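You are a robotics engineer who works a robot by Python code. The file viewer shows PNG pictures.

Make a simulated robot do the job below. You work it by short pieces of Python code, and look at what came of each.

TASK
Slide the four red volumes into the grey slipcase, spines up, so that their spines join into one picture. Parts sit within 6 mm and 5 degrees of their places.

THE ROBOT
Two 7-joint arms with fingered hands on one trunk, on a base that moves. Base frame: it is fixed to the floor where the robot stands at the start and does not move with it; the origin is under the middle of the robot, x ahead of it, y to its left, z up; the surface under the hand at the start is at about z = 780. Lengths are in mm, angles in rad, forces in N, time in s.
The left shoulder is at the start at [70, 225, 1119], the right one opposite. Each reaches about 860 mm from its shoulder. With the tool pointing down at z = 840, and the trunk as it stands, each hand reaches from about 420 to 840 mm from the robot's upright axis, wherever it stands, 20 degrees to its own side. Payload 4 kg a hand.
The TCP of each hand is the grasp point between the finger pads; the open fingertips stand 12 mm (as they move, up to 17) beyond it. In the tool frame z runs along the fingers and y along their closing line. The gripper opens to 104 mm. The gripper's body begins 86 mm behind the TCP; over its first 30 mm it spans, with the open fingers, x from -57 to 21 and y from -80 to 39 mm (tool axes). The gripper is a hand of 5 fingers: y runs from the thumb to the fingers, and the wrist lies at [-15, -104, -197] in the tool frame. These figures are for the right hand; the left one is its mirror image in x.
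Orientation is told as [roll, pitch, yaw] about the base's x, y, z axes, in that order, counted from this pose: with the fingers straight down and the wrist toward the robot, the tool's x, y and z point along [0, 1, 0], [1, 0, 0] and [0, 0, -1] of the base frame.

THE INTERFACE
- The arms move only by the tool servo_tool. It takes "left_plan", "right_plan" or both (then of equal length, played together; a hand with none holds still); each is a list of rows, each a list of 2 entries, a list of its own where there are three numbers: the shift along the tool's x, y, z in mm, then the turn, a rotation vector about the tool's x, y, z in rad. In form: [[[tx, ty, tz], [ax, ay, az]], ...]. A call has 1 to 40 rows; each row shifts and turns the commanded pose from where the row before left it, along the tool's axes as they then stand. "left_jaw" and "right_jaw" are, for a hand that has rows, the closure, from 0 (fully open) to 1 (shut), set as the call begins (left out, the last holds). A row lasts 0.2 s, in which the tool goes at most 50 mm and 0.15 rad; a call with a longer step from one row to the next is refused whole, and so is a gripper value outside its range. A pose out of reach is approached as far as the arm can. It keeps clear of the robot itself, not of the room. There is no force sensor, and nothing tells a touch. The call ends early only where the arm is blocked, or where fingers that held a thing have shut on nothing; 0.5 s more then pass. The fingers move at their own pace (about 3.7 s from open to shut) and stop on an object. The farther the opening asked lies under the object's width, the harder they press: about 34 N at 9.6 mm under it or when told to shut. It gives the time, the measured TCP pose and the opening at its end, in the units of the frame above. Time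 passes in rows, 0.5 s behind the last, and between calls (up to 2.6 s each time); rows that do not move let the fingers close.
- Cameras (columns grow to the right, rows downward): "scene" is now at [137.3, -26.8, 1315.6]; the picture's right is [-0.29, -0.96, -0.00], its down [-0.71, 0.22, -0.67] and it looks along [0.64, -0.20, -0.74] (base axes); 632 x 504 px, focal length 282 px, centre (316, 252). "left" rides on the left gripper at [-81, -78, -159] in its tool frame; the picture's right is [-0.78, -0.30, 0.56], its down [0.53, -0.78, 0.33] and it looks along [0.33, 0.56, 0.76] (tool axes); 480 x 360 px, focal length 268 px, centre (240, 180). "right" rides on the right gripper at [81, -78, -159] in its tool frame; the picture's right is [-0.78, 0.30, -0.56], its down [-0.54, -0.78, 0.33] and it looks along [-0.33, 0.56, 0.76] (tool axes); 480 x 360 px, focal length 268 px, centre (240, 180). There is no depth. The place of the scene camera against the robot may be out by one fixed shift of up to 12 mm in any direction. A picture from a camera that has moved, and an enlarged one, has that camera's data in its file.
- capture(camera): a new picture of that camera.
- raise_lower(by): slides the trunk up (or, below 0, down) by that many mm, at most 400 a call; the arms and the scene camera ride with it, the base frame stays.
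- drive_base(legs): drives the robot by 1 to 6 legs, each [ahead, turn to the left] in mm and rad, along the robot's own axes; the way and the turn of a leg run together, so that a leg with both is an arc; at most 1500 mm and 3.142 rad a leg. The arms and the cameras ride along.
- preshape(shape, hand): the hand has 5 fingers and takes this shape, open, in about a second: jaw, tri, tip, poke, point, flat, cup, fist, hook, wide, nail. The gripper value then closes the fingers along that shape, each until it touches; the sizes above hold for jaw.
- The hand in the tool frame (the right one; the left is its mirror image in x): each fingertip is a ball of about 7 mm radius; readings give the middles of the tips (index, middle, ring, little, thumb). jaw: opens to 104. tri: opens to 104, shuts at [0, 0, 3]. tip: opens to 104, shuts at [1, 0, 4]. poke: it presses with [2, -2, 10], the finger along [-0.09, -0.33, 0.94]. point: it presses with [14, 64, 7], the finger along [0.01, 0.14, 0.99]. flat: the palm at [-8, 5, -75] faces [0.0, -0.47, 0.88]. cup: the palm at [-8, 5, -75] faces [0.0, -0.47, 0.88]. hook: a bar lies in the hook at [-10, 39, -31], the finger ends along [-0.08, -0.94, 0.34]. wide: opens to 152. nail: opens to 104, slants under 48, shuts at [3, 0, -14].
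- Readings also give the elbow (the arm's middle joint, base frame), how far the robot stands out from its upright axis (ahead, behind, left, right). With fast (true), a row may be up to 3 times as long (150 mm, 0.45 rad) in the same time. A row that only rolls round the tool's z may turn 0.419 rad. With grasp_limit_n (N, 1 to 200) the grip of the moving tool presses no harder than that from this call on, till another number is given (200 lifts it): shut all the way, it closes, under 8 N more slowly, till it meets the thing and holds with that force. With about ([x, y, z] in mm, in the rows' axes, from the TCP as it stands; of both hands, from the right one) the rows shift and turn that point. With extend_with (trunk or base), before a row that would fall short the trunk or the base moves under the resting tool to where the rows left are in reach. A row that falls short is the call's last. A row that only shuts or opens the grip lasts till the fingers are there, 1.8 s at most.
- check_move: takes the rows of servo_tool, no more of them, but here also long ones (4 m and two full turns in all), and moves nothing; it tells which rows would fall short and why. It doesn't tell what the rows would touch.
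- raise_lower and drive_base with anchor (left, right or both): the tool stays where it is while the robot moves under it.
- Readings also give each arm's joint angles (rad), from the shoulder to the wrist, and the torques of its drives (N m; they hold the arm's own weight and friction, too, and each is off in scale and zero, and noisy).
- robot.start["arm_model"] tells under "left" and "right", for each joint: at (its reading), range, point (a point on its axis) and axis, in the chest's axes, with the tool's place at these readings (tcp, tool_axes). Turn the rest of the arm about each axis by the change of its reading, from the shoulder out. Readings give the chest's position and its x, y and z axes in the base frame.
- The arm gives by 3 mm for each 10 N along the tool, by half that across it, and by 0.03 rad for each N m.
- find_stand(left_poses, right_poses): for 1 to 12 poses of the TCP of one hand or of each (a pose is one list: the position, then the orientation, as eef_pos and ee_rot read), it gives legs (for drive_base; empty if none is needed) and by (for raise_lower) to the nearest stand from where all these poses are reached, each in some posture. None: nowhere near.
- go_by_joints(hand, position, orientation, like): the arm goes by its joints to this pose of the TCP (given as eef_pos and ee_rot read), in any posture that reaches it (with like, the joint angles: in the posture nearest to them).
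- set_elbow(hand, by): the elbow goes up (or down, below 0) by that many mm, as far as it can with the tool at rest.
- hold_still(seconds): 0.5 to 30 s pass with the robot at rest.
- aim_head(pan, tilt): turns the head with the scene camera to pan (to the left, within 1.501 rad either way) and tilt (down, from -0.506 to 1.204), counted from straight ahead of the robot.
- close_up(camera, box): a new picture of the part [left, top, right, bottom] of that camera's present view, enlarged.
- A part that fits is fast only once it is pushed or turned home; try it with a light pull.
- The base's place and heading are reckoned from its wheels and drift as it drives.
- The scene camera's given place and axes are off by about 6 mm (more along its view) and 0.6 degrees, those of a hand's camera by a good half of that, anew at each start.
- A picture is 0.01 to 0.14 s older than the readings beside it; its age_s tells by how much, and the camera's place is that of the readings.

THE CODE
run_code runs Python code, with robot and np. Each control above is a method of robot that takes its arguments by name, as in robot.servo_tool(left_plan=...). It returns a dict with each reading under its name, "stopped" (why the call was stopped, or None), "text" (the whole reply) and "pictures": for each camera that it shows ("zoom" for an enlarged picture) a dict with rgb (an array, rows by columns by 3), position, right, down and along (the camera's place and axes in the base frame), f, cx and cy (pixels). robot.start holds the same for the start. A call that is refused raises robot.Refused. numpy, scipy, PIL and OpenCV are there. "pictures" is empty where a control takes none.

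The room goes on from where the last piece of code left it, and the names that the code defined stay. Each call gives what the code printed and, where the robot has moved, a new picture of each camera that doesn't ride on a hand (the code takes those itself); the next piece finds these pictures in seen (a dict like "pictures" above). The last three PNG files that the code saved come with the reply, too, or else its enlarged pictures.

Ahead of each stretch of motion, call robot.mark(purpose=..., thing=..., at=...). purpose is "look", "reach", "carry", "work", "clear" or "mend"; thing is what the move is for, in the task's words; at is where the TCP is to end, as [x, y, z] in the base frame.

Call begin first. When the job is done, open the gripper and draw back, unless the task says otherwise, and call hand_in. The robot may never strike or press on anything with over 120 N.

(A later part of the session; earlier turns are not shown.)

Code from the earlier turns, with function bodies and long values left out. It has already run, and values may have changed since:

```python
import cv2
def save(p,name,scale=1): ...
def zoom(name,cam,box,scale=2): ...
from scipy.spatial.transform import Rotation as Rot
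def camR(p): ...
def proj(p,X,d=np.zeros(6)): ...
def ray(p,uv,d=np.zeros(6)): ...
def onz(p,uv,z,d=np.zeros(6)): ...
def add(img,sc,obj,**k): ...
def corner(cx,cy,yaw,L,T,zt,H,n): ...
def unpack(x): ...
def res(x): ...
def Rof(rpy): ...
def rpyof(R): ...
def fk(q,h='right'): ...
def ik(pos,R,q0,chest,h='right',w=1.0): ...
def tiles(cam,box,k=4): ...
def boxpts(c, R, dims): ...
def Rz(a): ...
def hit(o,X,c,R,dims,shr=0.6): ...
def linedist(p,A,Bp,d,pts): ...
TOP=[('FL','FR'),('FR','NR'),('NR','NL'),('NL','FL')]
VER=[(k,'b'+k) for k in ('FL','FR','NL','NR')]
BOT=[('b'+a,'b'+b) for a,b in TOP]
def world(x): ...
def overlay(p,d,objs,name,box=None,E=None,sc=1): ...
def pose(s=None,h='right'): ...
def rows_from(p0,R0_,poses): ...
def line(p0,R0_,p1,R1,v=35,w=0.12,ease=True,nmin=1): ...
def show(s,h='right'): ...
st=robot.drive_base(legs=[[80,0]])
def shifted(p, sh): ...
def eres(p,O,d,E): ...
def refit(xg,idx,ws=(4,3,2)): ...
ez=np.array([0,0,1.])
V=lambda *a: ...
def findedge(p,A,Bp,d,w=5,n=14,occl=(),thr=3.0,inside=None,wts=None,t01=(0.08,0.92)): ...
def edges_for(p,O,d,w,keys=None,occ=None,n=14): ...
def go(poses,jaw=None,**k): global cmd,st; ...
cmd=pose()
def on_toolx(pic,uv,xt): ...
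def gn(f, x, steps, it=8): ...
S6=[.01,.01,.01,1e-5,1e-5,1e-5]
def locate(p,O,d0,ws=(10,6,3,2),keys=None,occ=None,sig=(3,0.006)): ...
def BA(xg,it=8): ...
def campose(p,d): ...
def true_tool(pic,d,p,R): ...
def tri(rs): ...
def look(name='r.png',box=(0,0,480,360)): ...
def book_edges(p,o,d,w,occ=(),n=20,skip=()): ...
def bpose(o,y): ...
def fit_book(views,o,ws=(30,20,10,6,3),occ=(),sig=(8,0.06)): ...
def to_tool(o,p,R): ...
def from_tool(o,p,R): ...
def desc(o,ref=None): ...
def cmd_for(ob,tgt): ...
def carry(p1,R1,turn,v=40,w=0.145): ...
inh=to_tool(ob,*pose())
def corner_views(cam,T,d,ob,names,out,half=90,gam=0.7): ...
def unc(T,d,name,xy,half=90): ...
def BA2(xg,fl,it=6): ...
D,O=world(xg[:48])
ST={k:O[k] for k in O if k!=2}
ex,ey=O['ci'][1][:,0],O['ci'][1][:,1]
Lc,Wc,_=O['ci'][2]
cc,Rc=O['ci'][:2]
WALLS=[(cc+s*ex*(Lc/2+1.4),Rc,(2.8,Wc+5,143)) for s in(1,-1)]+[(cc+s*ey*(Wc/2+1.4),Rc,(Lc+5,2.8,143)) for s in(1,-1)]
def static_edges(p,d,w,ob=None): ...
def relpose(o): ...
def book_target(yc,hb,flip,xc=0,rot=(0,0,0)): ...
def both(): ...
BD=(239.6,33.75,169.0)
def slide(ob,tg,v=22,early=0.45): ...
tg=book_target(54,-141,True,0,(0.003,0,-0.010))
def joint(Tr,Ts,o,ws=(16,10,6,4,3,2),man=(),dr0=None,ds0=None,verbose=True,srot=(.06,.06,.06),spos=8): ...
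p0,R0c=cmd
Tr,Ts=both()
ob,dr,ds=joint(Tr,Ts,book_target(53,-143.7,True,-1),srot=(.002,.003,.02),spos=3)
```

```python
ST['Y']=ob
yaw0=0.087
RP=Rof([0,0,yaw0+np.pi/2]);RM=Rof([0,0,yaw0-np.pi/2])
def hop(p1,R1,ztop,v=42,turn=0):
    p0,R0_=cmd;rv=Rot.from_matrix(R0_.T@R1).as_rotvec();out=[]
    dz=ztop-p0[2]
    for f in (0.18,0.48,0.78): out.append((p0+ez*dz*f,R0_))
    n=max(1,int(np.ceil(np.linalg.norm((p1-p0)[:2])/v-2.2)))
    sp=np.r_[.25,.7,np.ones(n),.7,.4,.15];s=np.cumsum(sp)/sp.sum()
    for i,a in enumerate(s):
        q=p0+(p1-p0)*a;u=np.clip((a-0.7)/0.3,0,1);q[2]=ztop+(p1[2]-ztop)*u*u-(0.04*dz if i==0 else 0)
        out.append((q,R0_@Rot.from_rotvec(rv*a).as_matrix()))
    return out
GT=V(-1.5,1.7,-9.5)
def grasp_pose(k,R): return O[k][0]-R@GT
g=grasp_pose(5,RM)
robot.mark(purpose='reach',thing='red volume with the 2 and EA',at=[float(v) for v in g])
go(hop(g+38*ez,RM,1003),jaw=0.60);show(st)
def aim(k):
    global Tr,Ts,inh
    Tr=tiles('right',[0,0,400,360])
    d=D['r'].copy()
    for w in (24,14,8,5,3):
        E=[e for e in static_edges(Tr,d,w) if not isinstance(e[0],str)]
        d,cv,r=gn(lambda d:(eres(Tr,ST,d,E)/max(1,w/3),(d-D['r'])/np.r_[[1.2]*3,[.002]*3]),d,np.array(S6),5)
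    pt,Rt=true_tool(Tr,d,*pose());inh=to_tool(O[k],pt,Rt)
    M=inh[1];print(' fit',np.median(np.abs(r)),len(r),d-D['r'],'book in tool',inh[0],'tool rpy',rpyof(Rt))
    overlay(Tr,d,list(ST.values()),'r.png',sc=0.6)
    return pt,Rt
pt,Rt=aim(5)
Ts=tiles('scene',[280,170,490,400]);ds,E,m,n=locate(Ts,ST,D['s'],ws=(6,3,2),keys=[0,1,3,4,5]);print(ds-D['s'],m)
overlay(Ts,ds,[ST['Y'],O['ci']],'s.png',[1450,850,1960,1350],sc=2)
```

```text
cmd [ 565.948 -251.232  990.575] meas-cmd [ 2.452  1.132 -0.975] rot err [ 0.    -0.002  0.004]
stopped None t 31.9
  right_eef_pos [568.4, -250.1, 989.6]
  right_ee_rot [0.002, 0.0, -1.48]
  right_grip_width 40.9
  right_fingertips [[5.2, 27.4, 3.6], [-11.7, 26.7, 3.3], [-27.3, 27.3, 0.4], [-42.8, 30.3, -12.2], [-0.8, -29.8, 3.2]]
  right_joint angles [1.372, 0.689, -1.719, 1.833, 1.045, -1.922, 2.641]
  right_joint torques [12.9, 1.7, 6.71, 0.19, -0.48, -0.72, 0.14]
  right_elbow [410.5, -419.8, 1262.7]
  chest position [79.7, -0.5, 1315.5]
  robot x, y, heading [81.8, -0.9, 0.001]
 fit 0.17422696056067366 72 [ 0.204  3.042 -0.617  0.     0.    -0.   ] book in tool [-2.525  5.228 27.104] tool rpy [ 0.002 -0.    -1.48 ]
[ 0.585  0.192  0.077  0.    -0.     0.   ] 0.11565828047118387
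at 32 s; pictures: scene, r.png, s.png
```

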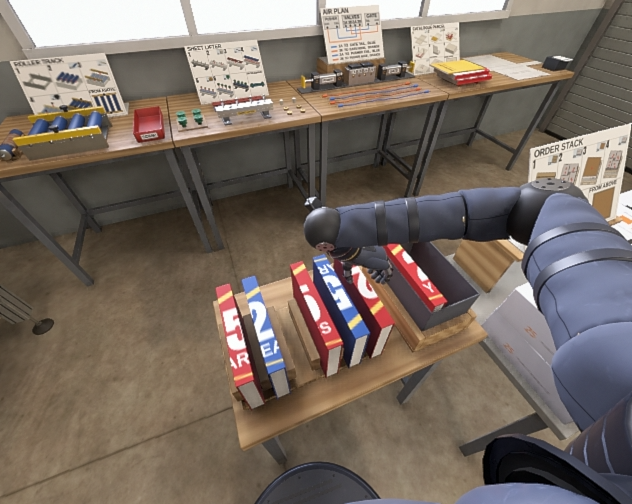

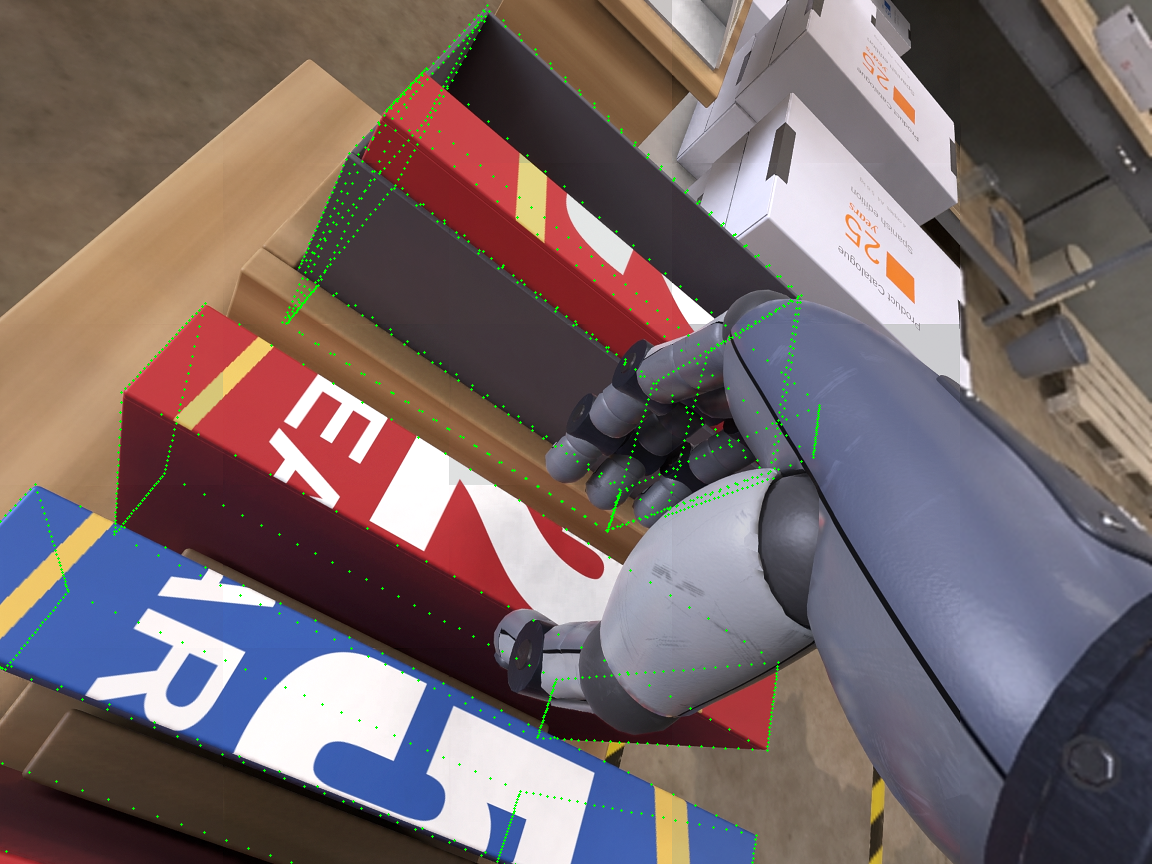

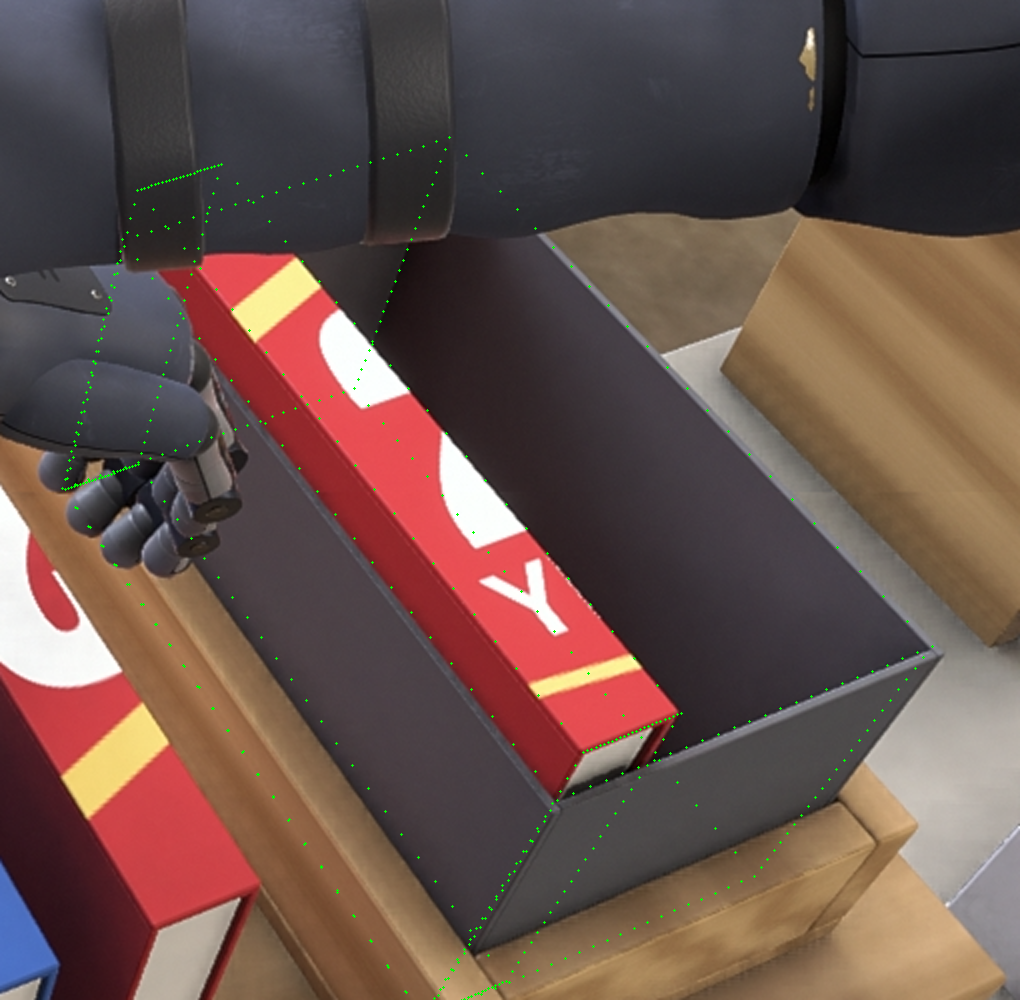

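```python
def pick(k,thing,dest):
    global Tr,ob,inh
    p0,R0c=cmd;dl=Rt@(inh[0]-GT);h=V(dl[0],dl[1],0)
    go([(p0+h*a+ez*dl[2]*b,R0c) for a,b in ((.5,.1),(1,.3),(1,.6),(1,.85),(1,1))])
    go([cmd],jaw=0.82);print(st['right_grip_width'],st['right_fingertips'])
    assert st['right_grip_width']>21
    robot.mark(purpose='carry',thing=thing,at=[float(v) for v in dest])
    go([(cmd[0]+h*ez,cmd[1]) for h in (6,16,32,54,80,110,142,170,187,195)]);show(st)
    del ST[k]
    Tr=tiles('right',[0,40,400,360])
    ob=fit_book([(Tr,D['r'])],from_tool((GT+V(0,0,1.5),inh[1],BD),*pose()));desc(ob,O[k]);inh=to_tool(ob,*pose());print(inh[0])
    overlay(Tr,D['r'],[ob],'r.png',sc=0.6)
pick(5,'red volume with the 2 and EA',cc+19*ey+38*ez)
```

```text
cmd [ 565.318 -254.835  953.968] meas-cmd [ 1.382  0.435 -0.568] rot err [ 0.002 -0.002  0.005]
cmd [ 565.318 -254.835  953.968] meas-cmd [ 1.782  0.335 -0.168] rot err [ 0.003 -0.001  0.009]
24.0 [[5.2, 20.2, 3.8], [-11.1, 20.5, 4.1], [-28.3, 21.5, 0.1], [-42.8, 18.9, -12.1], [0.0, -22.3, 2.2]]
cmd [ 565.318 -254.835 1148.968] meas-cmd [-1.318  0.435 -1.068] rot err [0.005 0.    0.005]
stopped None t 37.9
  right_eef_pos [564.0, -254.4, 1147.9]
  right_ee_rot [0.0, 0.005, -1.479]
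  right_grip_width 24.6
  right_fingertips [[7.1, 19.7, 3.7], [-11.1, 20.5, 4.1], [-26.3, 19.9, -0.1], [-42.2, 17.5, -12.2], [0.1, -23.1, 2.4]]
  right_joint angles [2.054, 0.653, -2.079, 1.927, 1.55, -1.826, 2.618]
  right_joint torques [16.22, -1.53, 8.93, -2.58, -1.04, -2.15, 0.27]
  right_elbow [395.7, -411.6, 1432.4]
  chest position [80.3, -0.8, 1316.8]
  robot x, y, heading [81.8, -0.9, 0.001]
 edges r [('FLFR', 20, 0.1), ('FRNR', 3, 1.4), ('NRNL', 4, 0.1), ('NLFL', 9, 2.0), ('FLbFL', 20, 0.3), ('NLbNL', 20, 0.4), ('bNLbFL', 20, 0.1)]
 top [ -1.425  -0.304 196.546] bottom [-0.208 -0.066 27.55 ] rot [ 0.001 -0.007 -0.022]
[ -0.705  -1.04  -10.715]
at 38 s; pictures: scene, r.png
```

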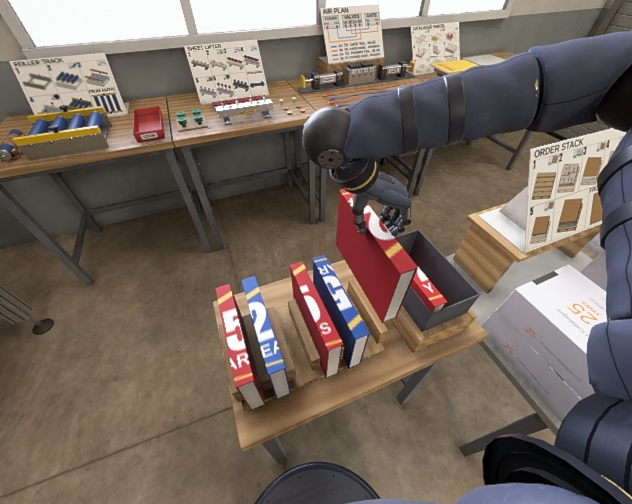

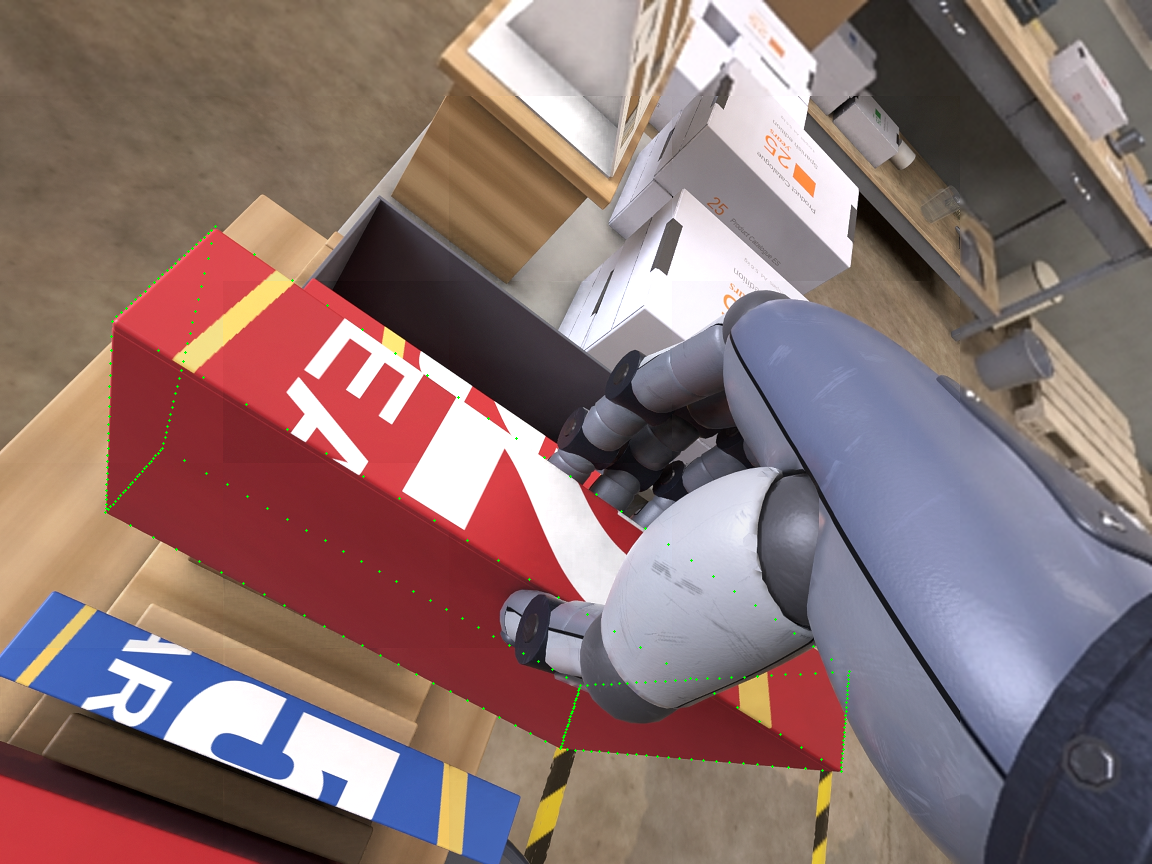

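```python
def to_case(yc,flip,turn,hb=9):
    global Tr,Ts,ob,dr,ds
    p1,R1=cmd_for(ob,book_target(yc,44,flip))
    ps=carry(p1,R1,turn)
    ps+=[(p1-ez*(44-hb)*f,R1) for f in (.25,.58,.85,1)]
    print(len(ps));go(ps);show(st)
    Tr,Ts=both()
    ob=fit_book([(Tr,D['r'])],from_tool(inh,*pose()));desc(ob)
    ob,dr,ds=joint(Tr,Ts,ob)
    overlay(Tr,dr,[ob,O['ci']],'r.png',[0,300,1500,1440],sc=0.9)
    overlay(Ts,ds,[ob,O['ci']],'s.png',[1450,700,2000,1350],sc=1.6)
def both():
    return tiles('right',[0,40,400,360]),tiles('scene',[280,170,520,400])
to_case(8,True,np.pi)
```

```text
29
cmd [ 581.551 -434.716 1108.527] meas-cmd [-0.051  2.816  1.873] rot err [ 0.003  0.    -0.   ]
stopped None t 44.7
  right_eef_pos [581.5, -431.9, 1110.4]
  right_ee_rot [-0.007, -0.004, 1.68]
  right_grip_width 24.1
  right_fingertips [[6.1, 19.9, 4.4], [-10.9, 20.0, 4.1], [-27.4, 20.4, 1.6], [-42.3, 16.5, -13.4], [-0.3, -23.2, 3.3]]
  right_joint angles [1.845, 1.15, -2.019, 1.203, 2.396, -1.506, -1.735]
  right_joint torques [14.97, -3.74, 10.58, -1.59, 2.06, -0.39, 0.25]
  right_elbow [298.0, -521.2, 1348.9]
  chest position [80.0, -2.0, 1317.0]
  robot x, y, heading [81.8, -0.9, 0.001]
 edges r [('FLFR', 20, 0.2), ('FRNR', 4, 0.5), ('NRNL', 5, 0.1), ('NLFL', 13, 0.1), ('FLbFL', 20, 0.2), ('NLbNL', 20, 0.9), ('bNLbFL', 20, 0.1)]
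 top [  1.593  10.282 177.46 ] bottom [ 1.314 10.133  8.461] rot [-0.001  0.002 -0.003]
  r [('b', 'FLFR', 40, -0.2), ('b', 'FRNR', 7, 0.2), ('b', 'NRNL', 9, -0.5), ('b', 'NLFL', 19, -0.2), ('b', 'FLbFL', 40, -0.2), ('b', 'NLbNL', 37, 0.3), ('b', 'bNLbFL', 40, -0.1), ('c', 'FLFR', 3, 1.3), ('c', 'FRNR', 11, -0.0), ('c', 'NRNL', 5, -1.6), ('ci', 'FRNR', 10, 1.5), ('ci', 'NRNL', 6, -0.7)]
  s [('b', 'FRNR', 25, -0.4), ('b', 'NRNL', 30, -0.0), ('b', 'NLFL', 18, 0.1), ('b', 'FLbFL', 30, 0.2), ('b', 'NRbNR', 30, -0.2), ('c', 'NRNL', 13, -0.0), ('c', 'NLFL', 4, -1.1), ('ci', 'NRNL', 14, -0.2), ('Y', 'FLFR', 13, -0.3), ('Y', 'FRNR', 14, -0.2), ('Y', 'NRNL', 14, -0.3), ('Y', 'NLFL', 14, -0.4)]
 dcam [ 2.242  1.773 -0.036  0.004 -0.001 -0.   ] [-0.078 -0.182 -1.001 -0.     0.    -0.002] dims [240.113  33.75  169.185]
 top [  3.819  10.453 177.748] bottom [ 3.21  10.61   8.564] rot [ 0.001  0.004 -0.   ]
 bottom corners {'bFL': [-116.8, -6.2, 9.0], 'bFR': [-116.8, 27.5, 9.0], 'bNL': [123.3, -6.3, 8.1], 'bNR': [123.3, 27.5, 8.1]} half [121.147  69.717]
at 45 s; pictures: scene, r.png, s.png
```

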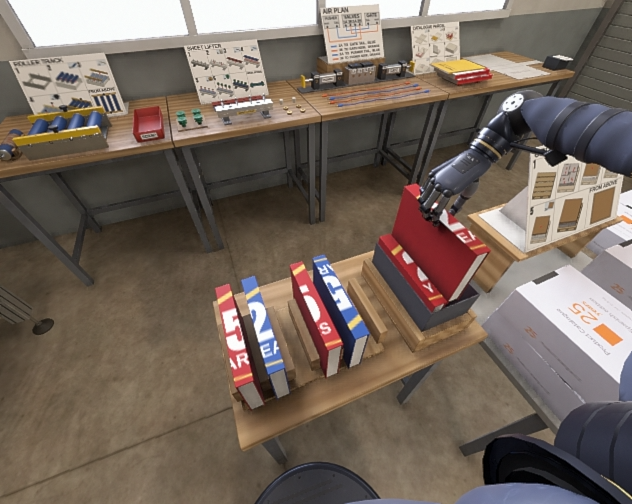

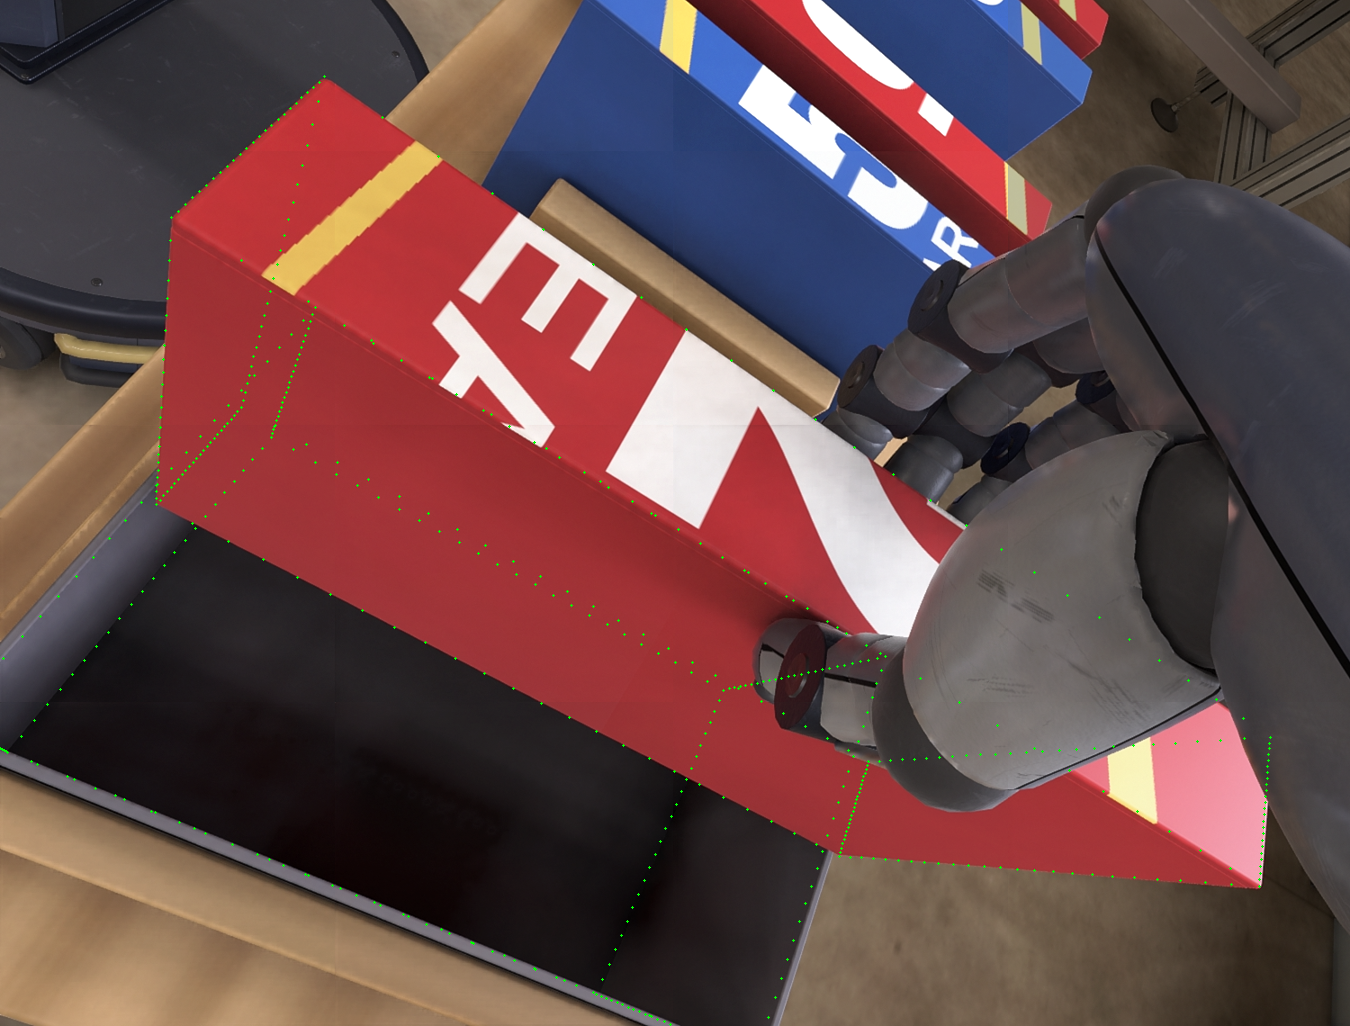

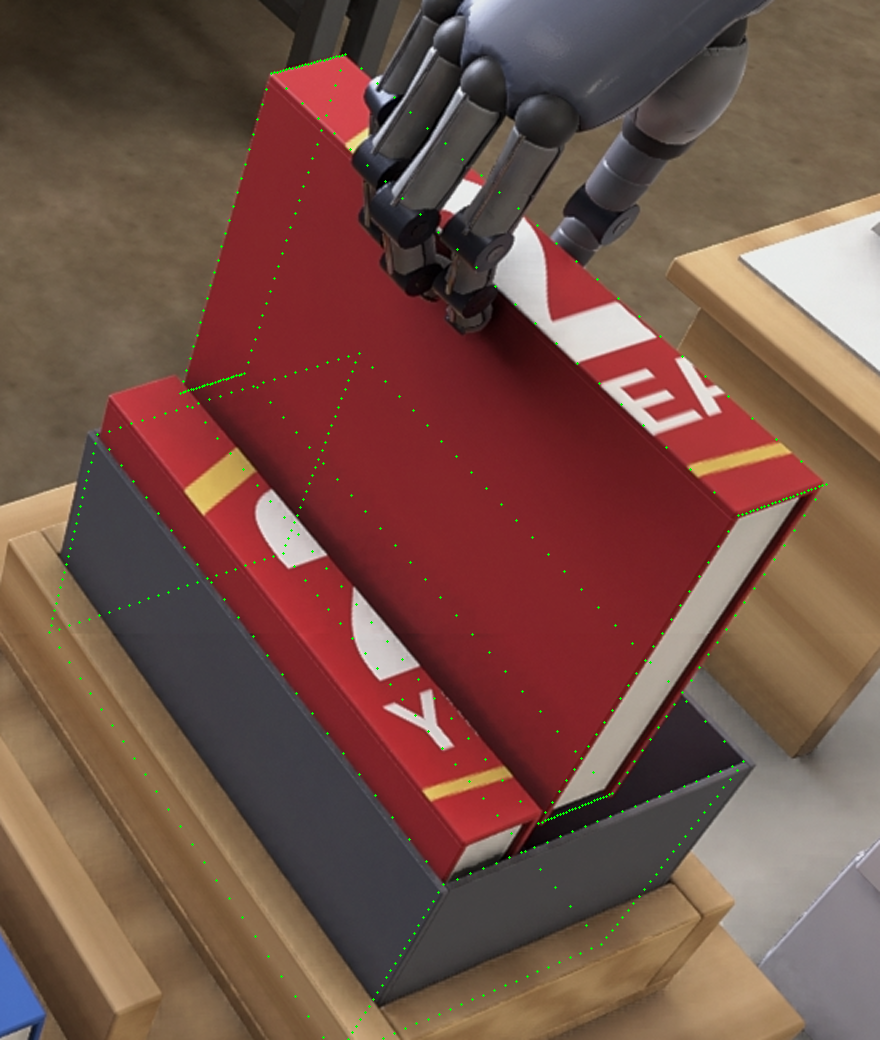

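```python
def end_views(Tr,dr,ob,yy,out='r.png'):
    ims=[]
    for sx in (-1,1):
        X=cc+ex*sx*Lc/2+ey*yy;u=proj(Tr,X,dr)[0];half=80;l,t=int(max(u[0]-half,0)),int(min(u[1]-half,Tr['rgb'].shape[0]-2*half))
        im=cv2.resize((255*(Tr['rgb'][t:t+2*half,l:l+2*half]/255.)**0.7).astype(np.uint8),None,fx=4,fy=4,interpolation=cv2.INTER_CUBIC)
        for o,col in ((O['ci'],(0,255,0)),(O['c'],(0,255,255)),(ob,(255,255,0))):
            pts=boxpts(*o)
            for a_,b_ in (TOP if o is not ob else VER+BOT):
                for v in (proj(Tr,pts[a_]+np.linspace(0,1,80)[:,None]*(pts[b_]-pts[a_]),dr)-[l,t])*4-0.5: cv2.circle(im,(int(round(v[0])),int(round(v[1]))),1,col,-1)
        ims.append(im);print('origin',l,t)
    save(np.hstack(ims),out)
end_views(Tr,dr,ob,-16)
end_views(Ts,ds,ob,15,'s.png')
```

```text
origin 46 813
origin 823 1199
origin 1723 1141
origin 1496 871
at 45 s; pictures: r.png, s.png
```

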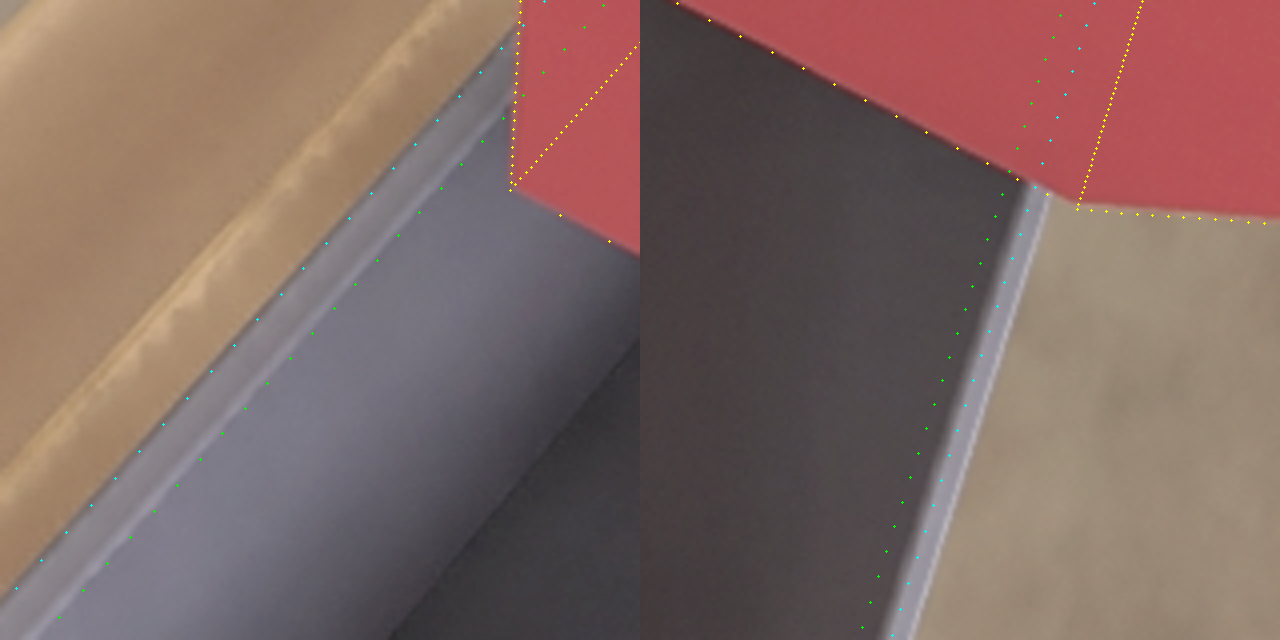

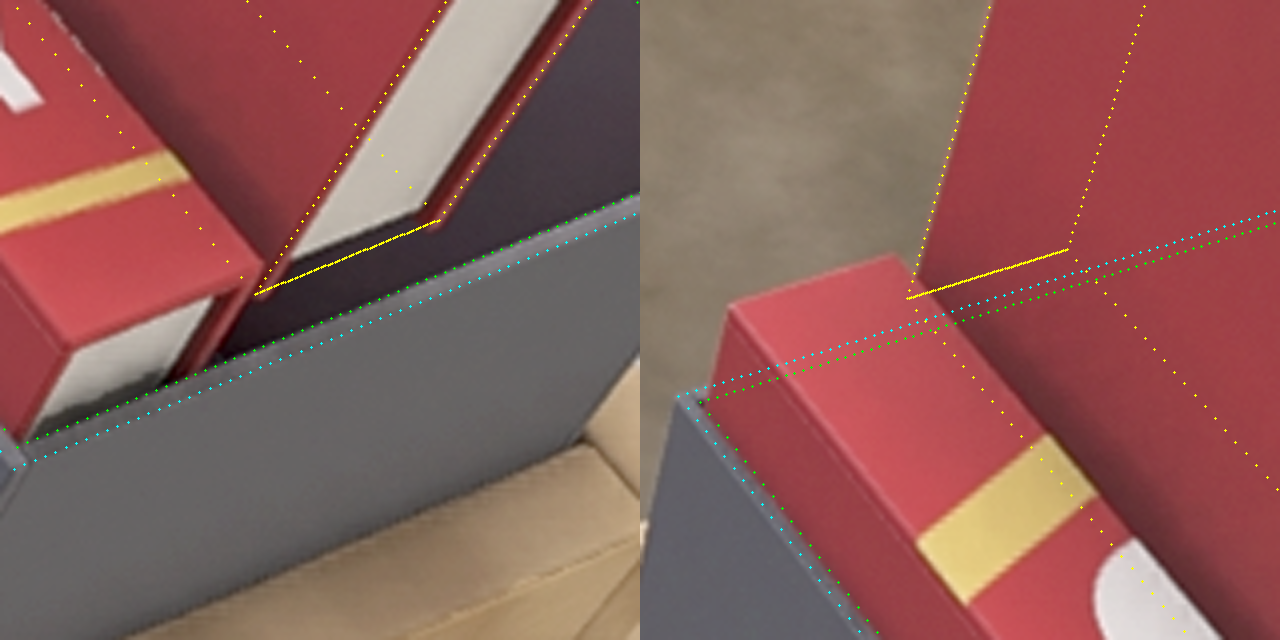

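```python
def set_case(dx,dy,L,W,dz=0):
    global cc,Lc,Wc,WALLS
    cc=cc+ex*dx+ey*dy+ez*dz;Lc,Wc=L,W
    O['ci']=(cc,Rc,(L,W,141.7));O['c']=(cc,Rc,(L+5.4,W+5.4,85));ST['ci']=O['ci'];ST['c']=O['c']
    WALLS=[(cc+s*ex*(Lc/2+1.4),Rc,(2.8,Wc+5,143)) for s in(1,-1)]+[(cc+s*ey*(Wc/2+1.4),Rc,(Lc+5,2.8,143)) for s in(1,-1)]
set_case(0.6,0.3,243.5,140.0)
ob,dr,ds=joint(Tr,Ts,ob,ws=(10,10,8,6,4,3))
end_views(Tr,dr,ob,-16)
```

```text
r [('b', 'FLFR', 40, -0.2), ('b', 'FRNR', 7, 0.1), ('b', 'NRNL', 9, -0.3), ('b', 'NLFL', 25, -0.3), ('b', 'FLbFL', 40, -0.1), ('b', 'NLbNL', 40, 0.2), ('b', 'bNLbFL', 40, -0.1), ('ci', 'FLFR', 5, -1.4), ('ci', 'FRNR', 12, 1.4), ('ci', 'NRNL', 6, -1.5)]
  s [('b', 'FRNR', 29, -0.4), ('b', 'NRNL', 30, -0.1), ('b', 'NLFL', 18, 0.1), ('b', 'FLbFL', 30, 0.4), ('b', 'NRbNR', 30, -0.2), ('ci', 'NRNL', 14, -0.3), ('ci', 'NLFL', 14, 0.1), ('Y', 'FLFR', 14, -0.4), ('Y', 'FRNR', 14, -0.3), ('Y', 'NRNL', 14, -0.2), ('Y', 'NLFL', 14, -0.2)]
 dcam [ 2.148  2.22   0.051  0.005 -0.002  0.001] [ 0.321 -0.009 -0.914  0.    -0.    -0.002] dims [240.27   33.75  169.189]
 top [  3.313   9.966 177.383] bottom [ 2.5   10.267  8.196] rot [ 0.002  0.005 -0.001]
 bottom corners {'bFL': [-117.6, -6.5, 8.7], 'bFR': [-117.6, 27.2, 8.8], 'bNL': [122.6, -6.7, 7.6], 'bNR': [122.6, 27.0, 7.6]} half [121.75  70.  ]
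origin 48 812
origin 827 1200
at 45 s; pictures: r.png
```

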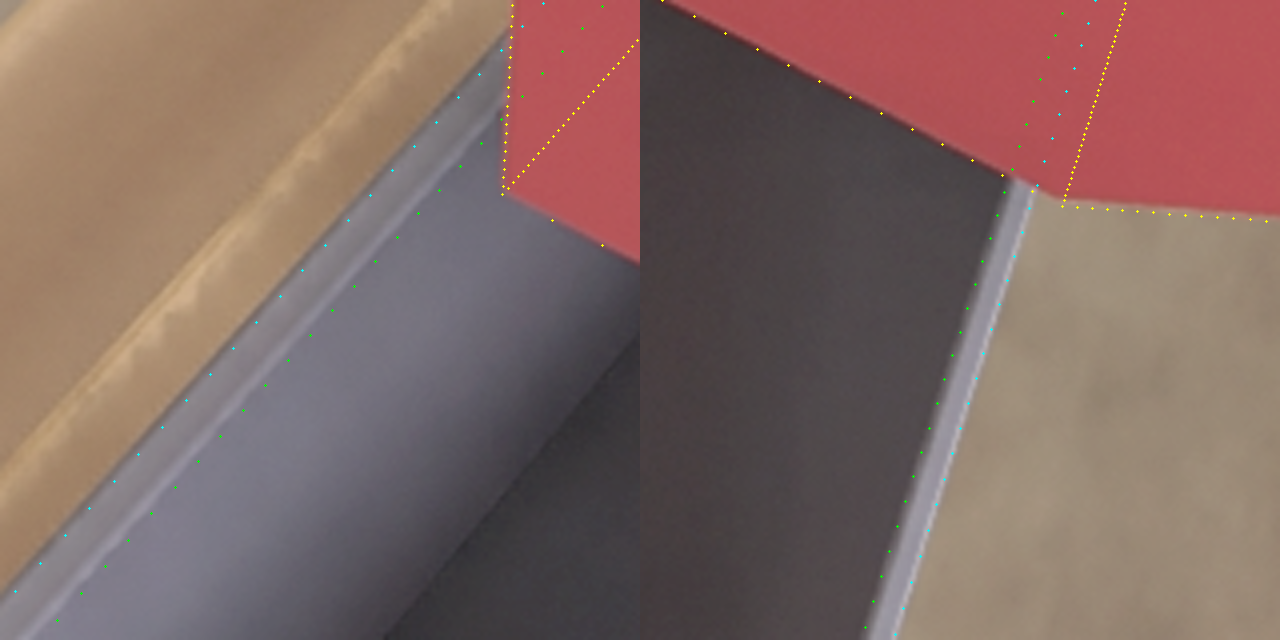

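```python
def enter(yc,xc=0,depth=-16):
    global Tr,Ts,ob,dr,ds
    bt,rv,flip=relpose(ob)
    p1,R1=cmd_for(ob,book_target(yc,4,flip,xc,(rv[0],rv[1],rv[2]*0.3)))
    ps=line(*cmd,p1,R1,nmin=3)+[(p1-ez*(4-depth)*f,R1) for f in (.08,.2,.35,.53,.75,1)]
    go(ps);print(st['right_joint torques'])
    Tr,Ts=both()
    ob,dr,ds=joint(Tr,Ts,book_target(yc,depth,flip,xc,(rv[0],rv[1],0)),ws=(20,14,10,8,6,4,3))
    overlay(Tr,dr,[ob,O['ci']],'r.png',[0,300,1500,1440],sc=0.7)
    overlay(Ts,ds,[ob,O['ci']],'s.png',[1450,700,2080,1350],sc=1.4)
enter(14.5)
```

```text
cmd [ 578.69  -430.719 1084.33 ] meas-cmd [-0.19   2.119  0.67 ] rot err [ 0.006  0.001 -0.002]
[14.63, -3.82, 10.43, -1.64, 2.15, -0.38, 0.23]
  r [('b', 'FLFR', 40, -0.3), ('b', 'FRNR', 7, 0.1), ('b', 'NRNL', 9, -0.2), ('b', 'NLFL', 27, -0.2), ('b', 'FLbFL', 40, -0.2), ('b', 'NLbNL', 40, 0.1), ('b', 'bNLbFL', 40, -0.1), ('ci', 'FLFR', 6, -1.3), ('ci', 'FRNR', 11, 0.6), ('ci', 'NRNL', 5, -3.0)]
  s [('b', 'FRNR', 25, -0.3), ('b', 'NRNL', 30, -0.6), ('b', 'NLFL', 19, 0.1), ('b', 'FLbFL', 30, 0.7), ('b', 'NRbNR', 24, -0.1), ('ci', 'NRNL', 14, -0.2), ('ci', 'NLFL', 14, 0.1), ('Y', 'FLFR', 13, -0.4), ('Y', 'FRNR', 14, -0.4), ('Y', 'NRNL', 14, -0.1), ('Y', 'NLFL', 14, -0.1)]
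 dcam [ 2.02   1.955 -0.54   0.004 -0.003  0.001] [-0.07   0.236 -0.635  0.     0.    -0.002] dims [240.449  33.75  169.319]
 top [  2.004  13.385 152.603] bottom [  0.916  13.775 -16.712] rot [ 0.002  0.006 -0.002]
 bottom corners {'bFL': [-119.3, -2.8, -16.0], 'bFR': [-119.3, 30.9, -15.9], 'bNL': [121.1, -3.4, -17.5], 'bNR': [121.2, 30.4, -17.4]} half [121.75  70.  ]
at 47 s; pictures: scene, r.png, s.png
```

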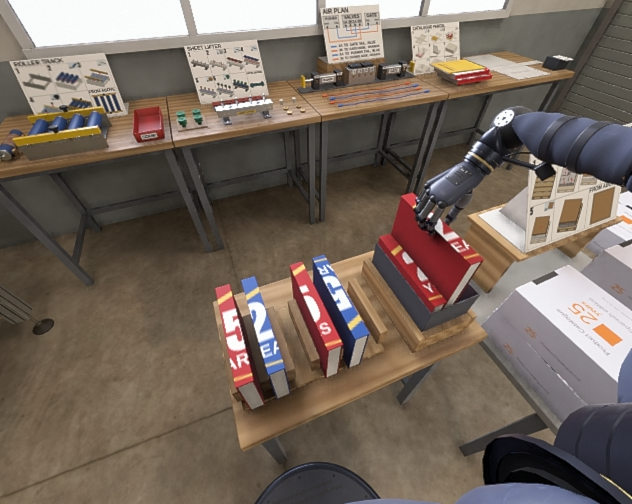

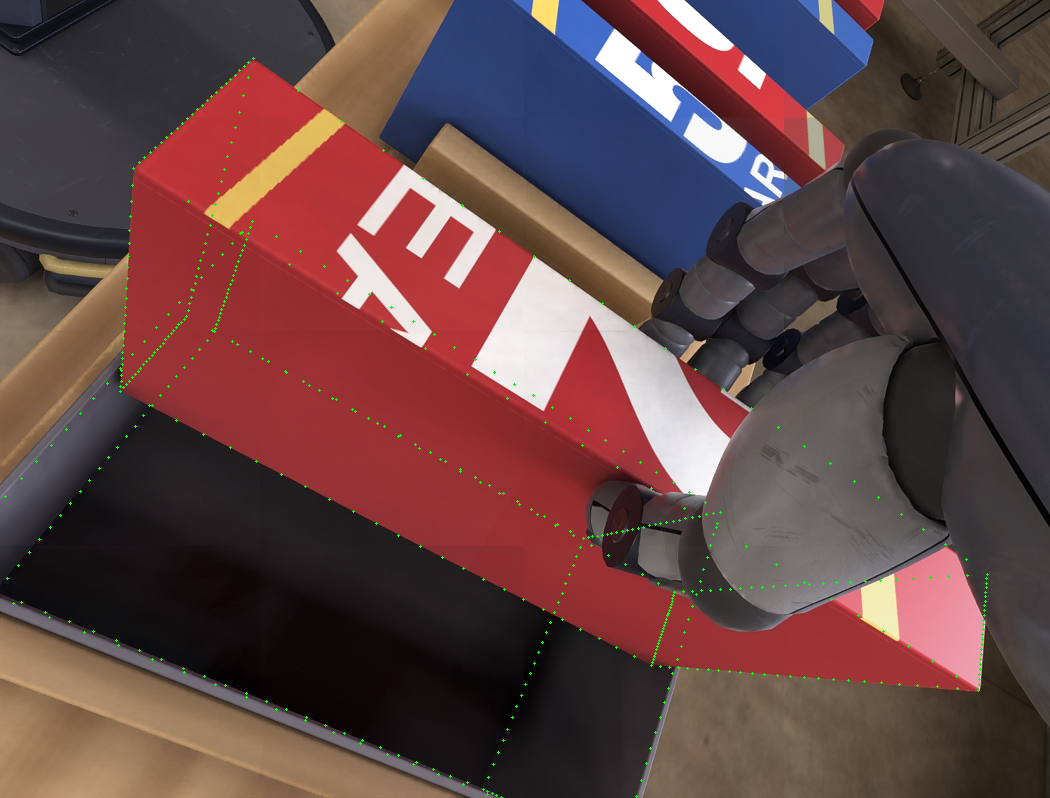

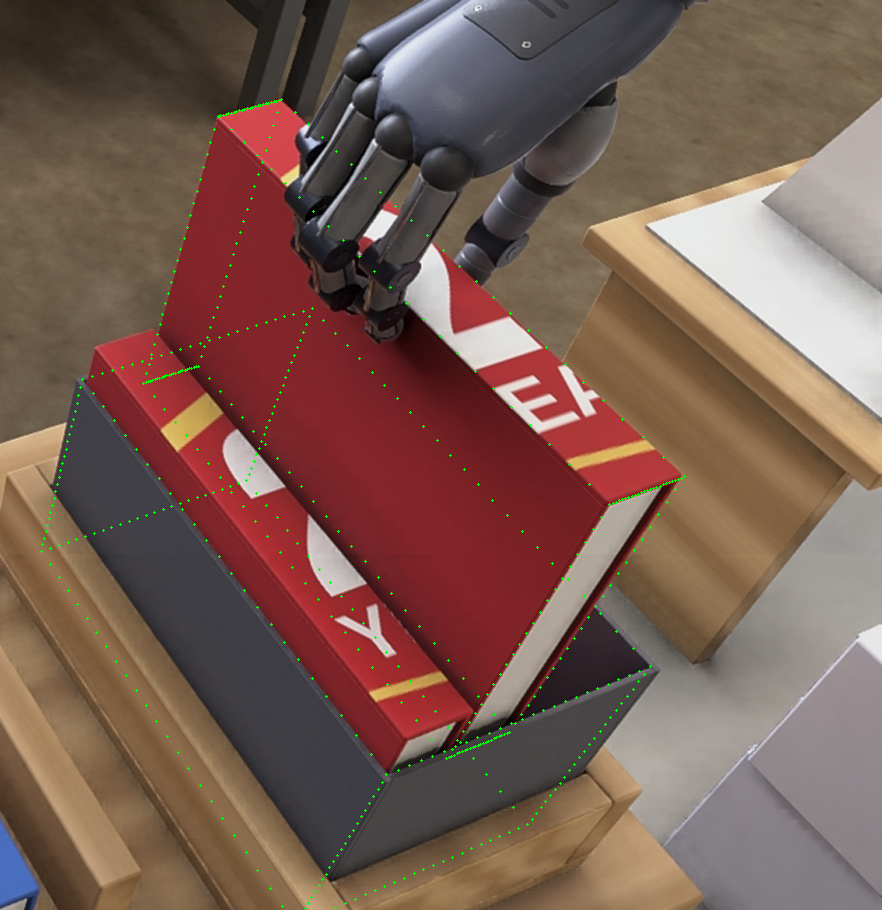

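```python
pt,Rt=true_tool(Tr,dr,*pose());inh=to_tool(ob,pt,Rt);print(inh[0])
tg=book_target(21,-118.5,True,-0.8,(0.004,0,0))
go(slide(ob,tg));show(st)
Tr,Ts=both()
ob,dr,ds=joint(Tr,Ts,book_target(20,-118.5,True,-0.8),ws=(20,14,10,8,6,4,3),srot=(.01,.01,.02),spos=4)
overlay(Tr,dr,[ob,O['ci']],'r.png',[0,200,1500,1440],sc=0.7)
a=robot.close_up(camera='scene',box=[375,235,480,319])['pictures']['zoom'];save(a,'s.png',2)
```

```text
[-2.899 -0.443 -7.028]
cmd [ 575.339 -424.045  982.518] meas-cmd [1.561 0.845 1.382] rot err [-0.001  0.003 -0.005]
stopped None t 49.0
  right_eef_pos [576.9, -423.2, 983.9]
  right_ee_rot [-0.011, -0.002, 1.678]
  right_grip_width 23.9
  right_fingertips [[5.4, 20.0, 3.7], [-11.5, 20.3, 2.5], [-26.9, 20.0, -0.1], [-41.9, 15.2, -13.0], [-0.3, -23.2, 3.3]]
  right_joint angles [1.564, 1.1, -2.03, 1.162, 2.443, -1.274, -1.909]
  right_joint torques [14.41, -0.29, 9.78, -0.51, 2.5, -0.87, 0.21]
  right_elbow [315.7, -509.6, 1307.0]
  chest position [80.8, -1.7, 1315.5]
  robot x, y, heading [81.8, -0.9, 0.001]
  r [('b', 'FLFR', 40, -0.2), ('b', 'FRNR', 7, 0.4), ('b', 'NRNL', 8, 0.0), ('b', 'NLFL', 23, -1.4), ('b', 'FLbFL', 40, -0.2), ('b', 'NLbNL', 40, 0.1), ('b', 'bNLbFL', 40, -0.1), ('ci', 'FLFR', 3, -0.2), ('ci', 'FRNR', 5, 0.6), ('Y', 'FLFR', 8, 0.4)]
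  s [('b', 'FRNR', 27, -0.4), ('b', 'NRNL', 30, -0.2), ('b', 'NLFL', 22, -0.1), ('b', 'FLbFL', 9, 0.9), ('b', 'NRbNR', 4, 0.2), ('ci', 'FRNR', 12, -0.4), ('ci', 'NRNL', 10, -0.5), ('ci', 'NLFL', 14, 0.2), ('Y', 'FLFR', 13, -0.7), ('Y', 'FRNR', 14, -0.5), ('Y', 'NRNL', 14, 0.1), ('Y', 'NLFL', 13, -0.0)]
 dcam [ 0.303  0.896 -0.892  0.003 -0.    -0.   ] [-1.079  0.286 -0.501  0.     0.002 -0.002] dims [240.606  33.75  169.353]
 top [-1.76  18.658 50.557] bottom [  -1.745   17.69  -118.793] rot [-0.006 -0.    -0.001]
 bottom corners {'bFL': [-122.1, 0.9, -118.7], 'bFR': [-122.0, 34.7, -118.9], 'bNL': [118.5, 0.7, -118.7], 'bNR': [118.6, 34.4, -118.9]} half [121.75  70.  ]
at 49 s; pictures: scene, r.png, s.png
```

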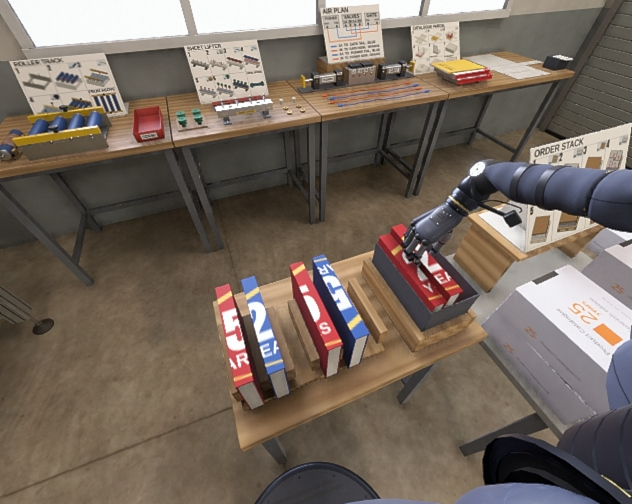

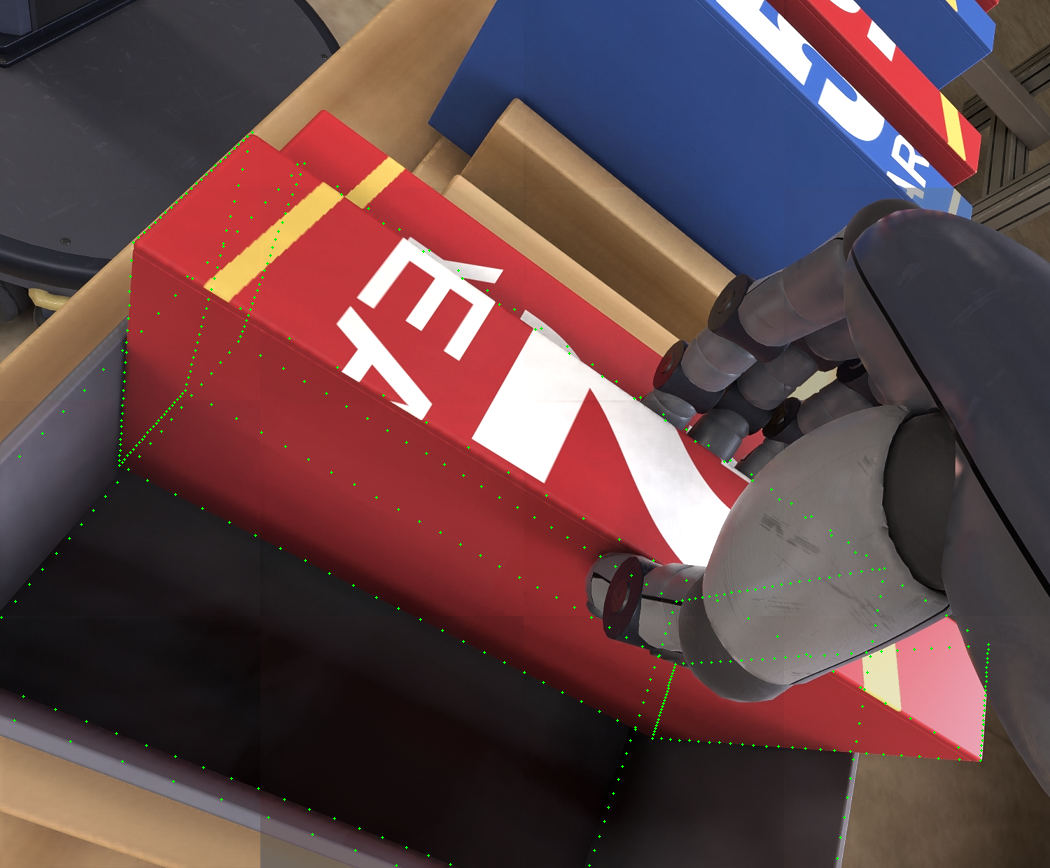

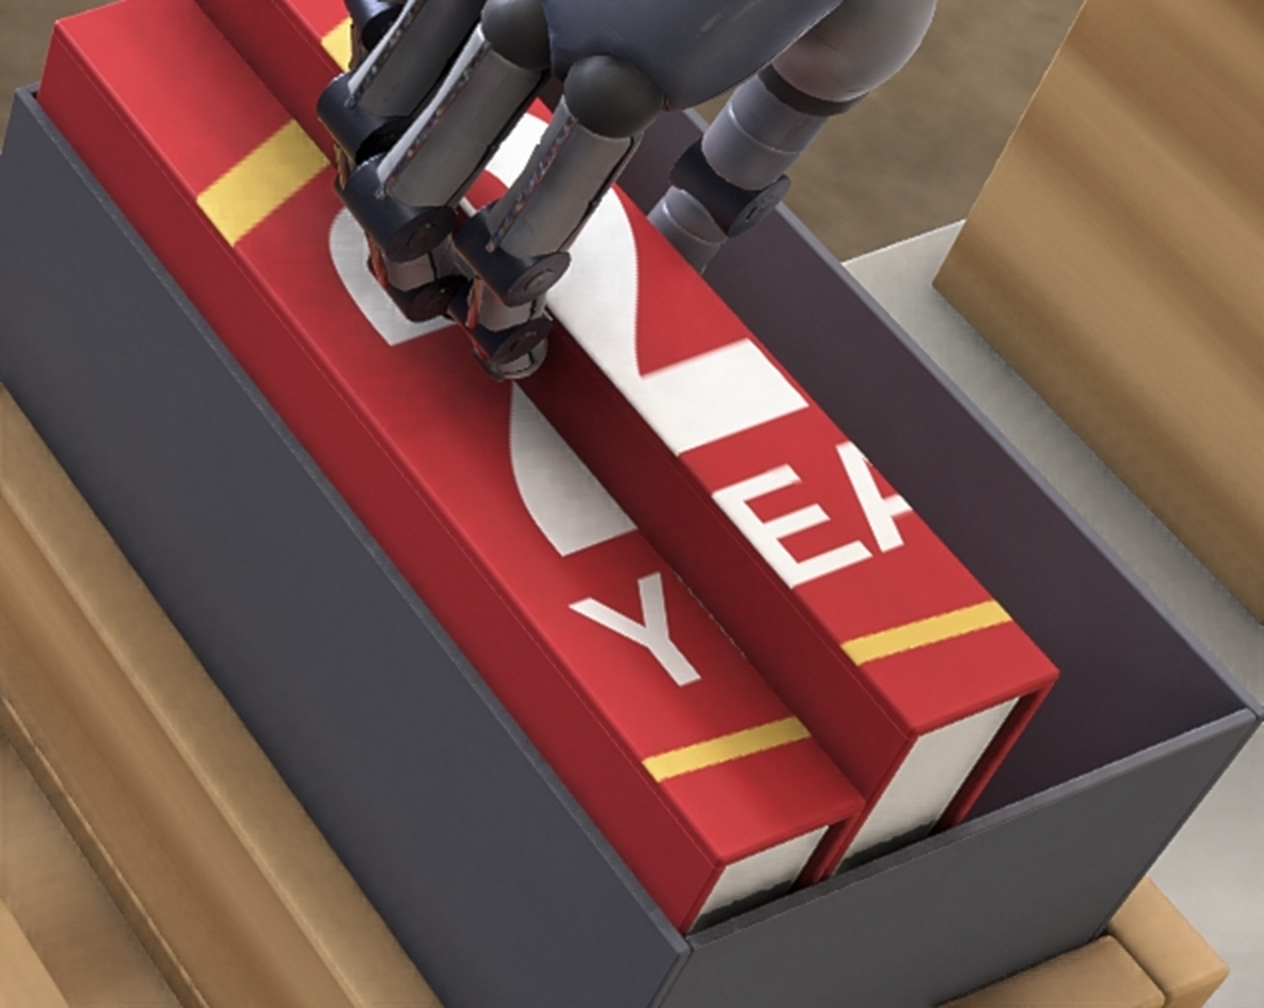

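```python
p0,R0c=cmd
go([(p0-2*ez+0.4*ey+0.4*ex,R0c),(p0-3.5*ez+0.8*ey+0.8*ex,R0c)]);print(st['right_joint torques'])
def spine_z():
    t=tiles('right',[0,40,400,360]);o=from_tool(inh,*pose())
    best=None
    for dz in (0,-6,-12,-18,-22):
        E=book_edges(t,(o[0]+dz*ez,o[1],o[2]),D['r'],14,n=30);n=sum(len(e[3]) for e in E)
        print(dz,n,end='; ')
    print();return t
ims=[]
go([cmd],jaw=0.74,grasp_limit_n=4);print(st['time_s'],st['right_grip_width'],st['right_joint torques'])
a=robot.close_up(camera='scene',box=[375,235,480,319])['pictures']['zoom'];save(a,'s.png',1.5)
```

```text
cmd [ 576.066 -423.178  979.018] meas-cmd [ 0.834 -0.022  0.982] rot err [ 0.001  0.003 -0.005]
[14.32, -1.5, 10.01, -0.61, 2.67, -0.8, 0.22]
cmd [ 576.066 -423.178  979.018] meas-cmd [0.934 0.978 0.482] rot err [-0.001 -0.002 -0.005]
50.8 26.1 [11.4, 0.14, 6.53, -1.62, 0.91, -0.3, 0.14]
at 51 s; pictures: scene, s.png
```

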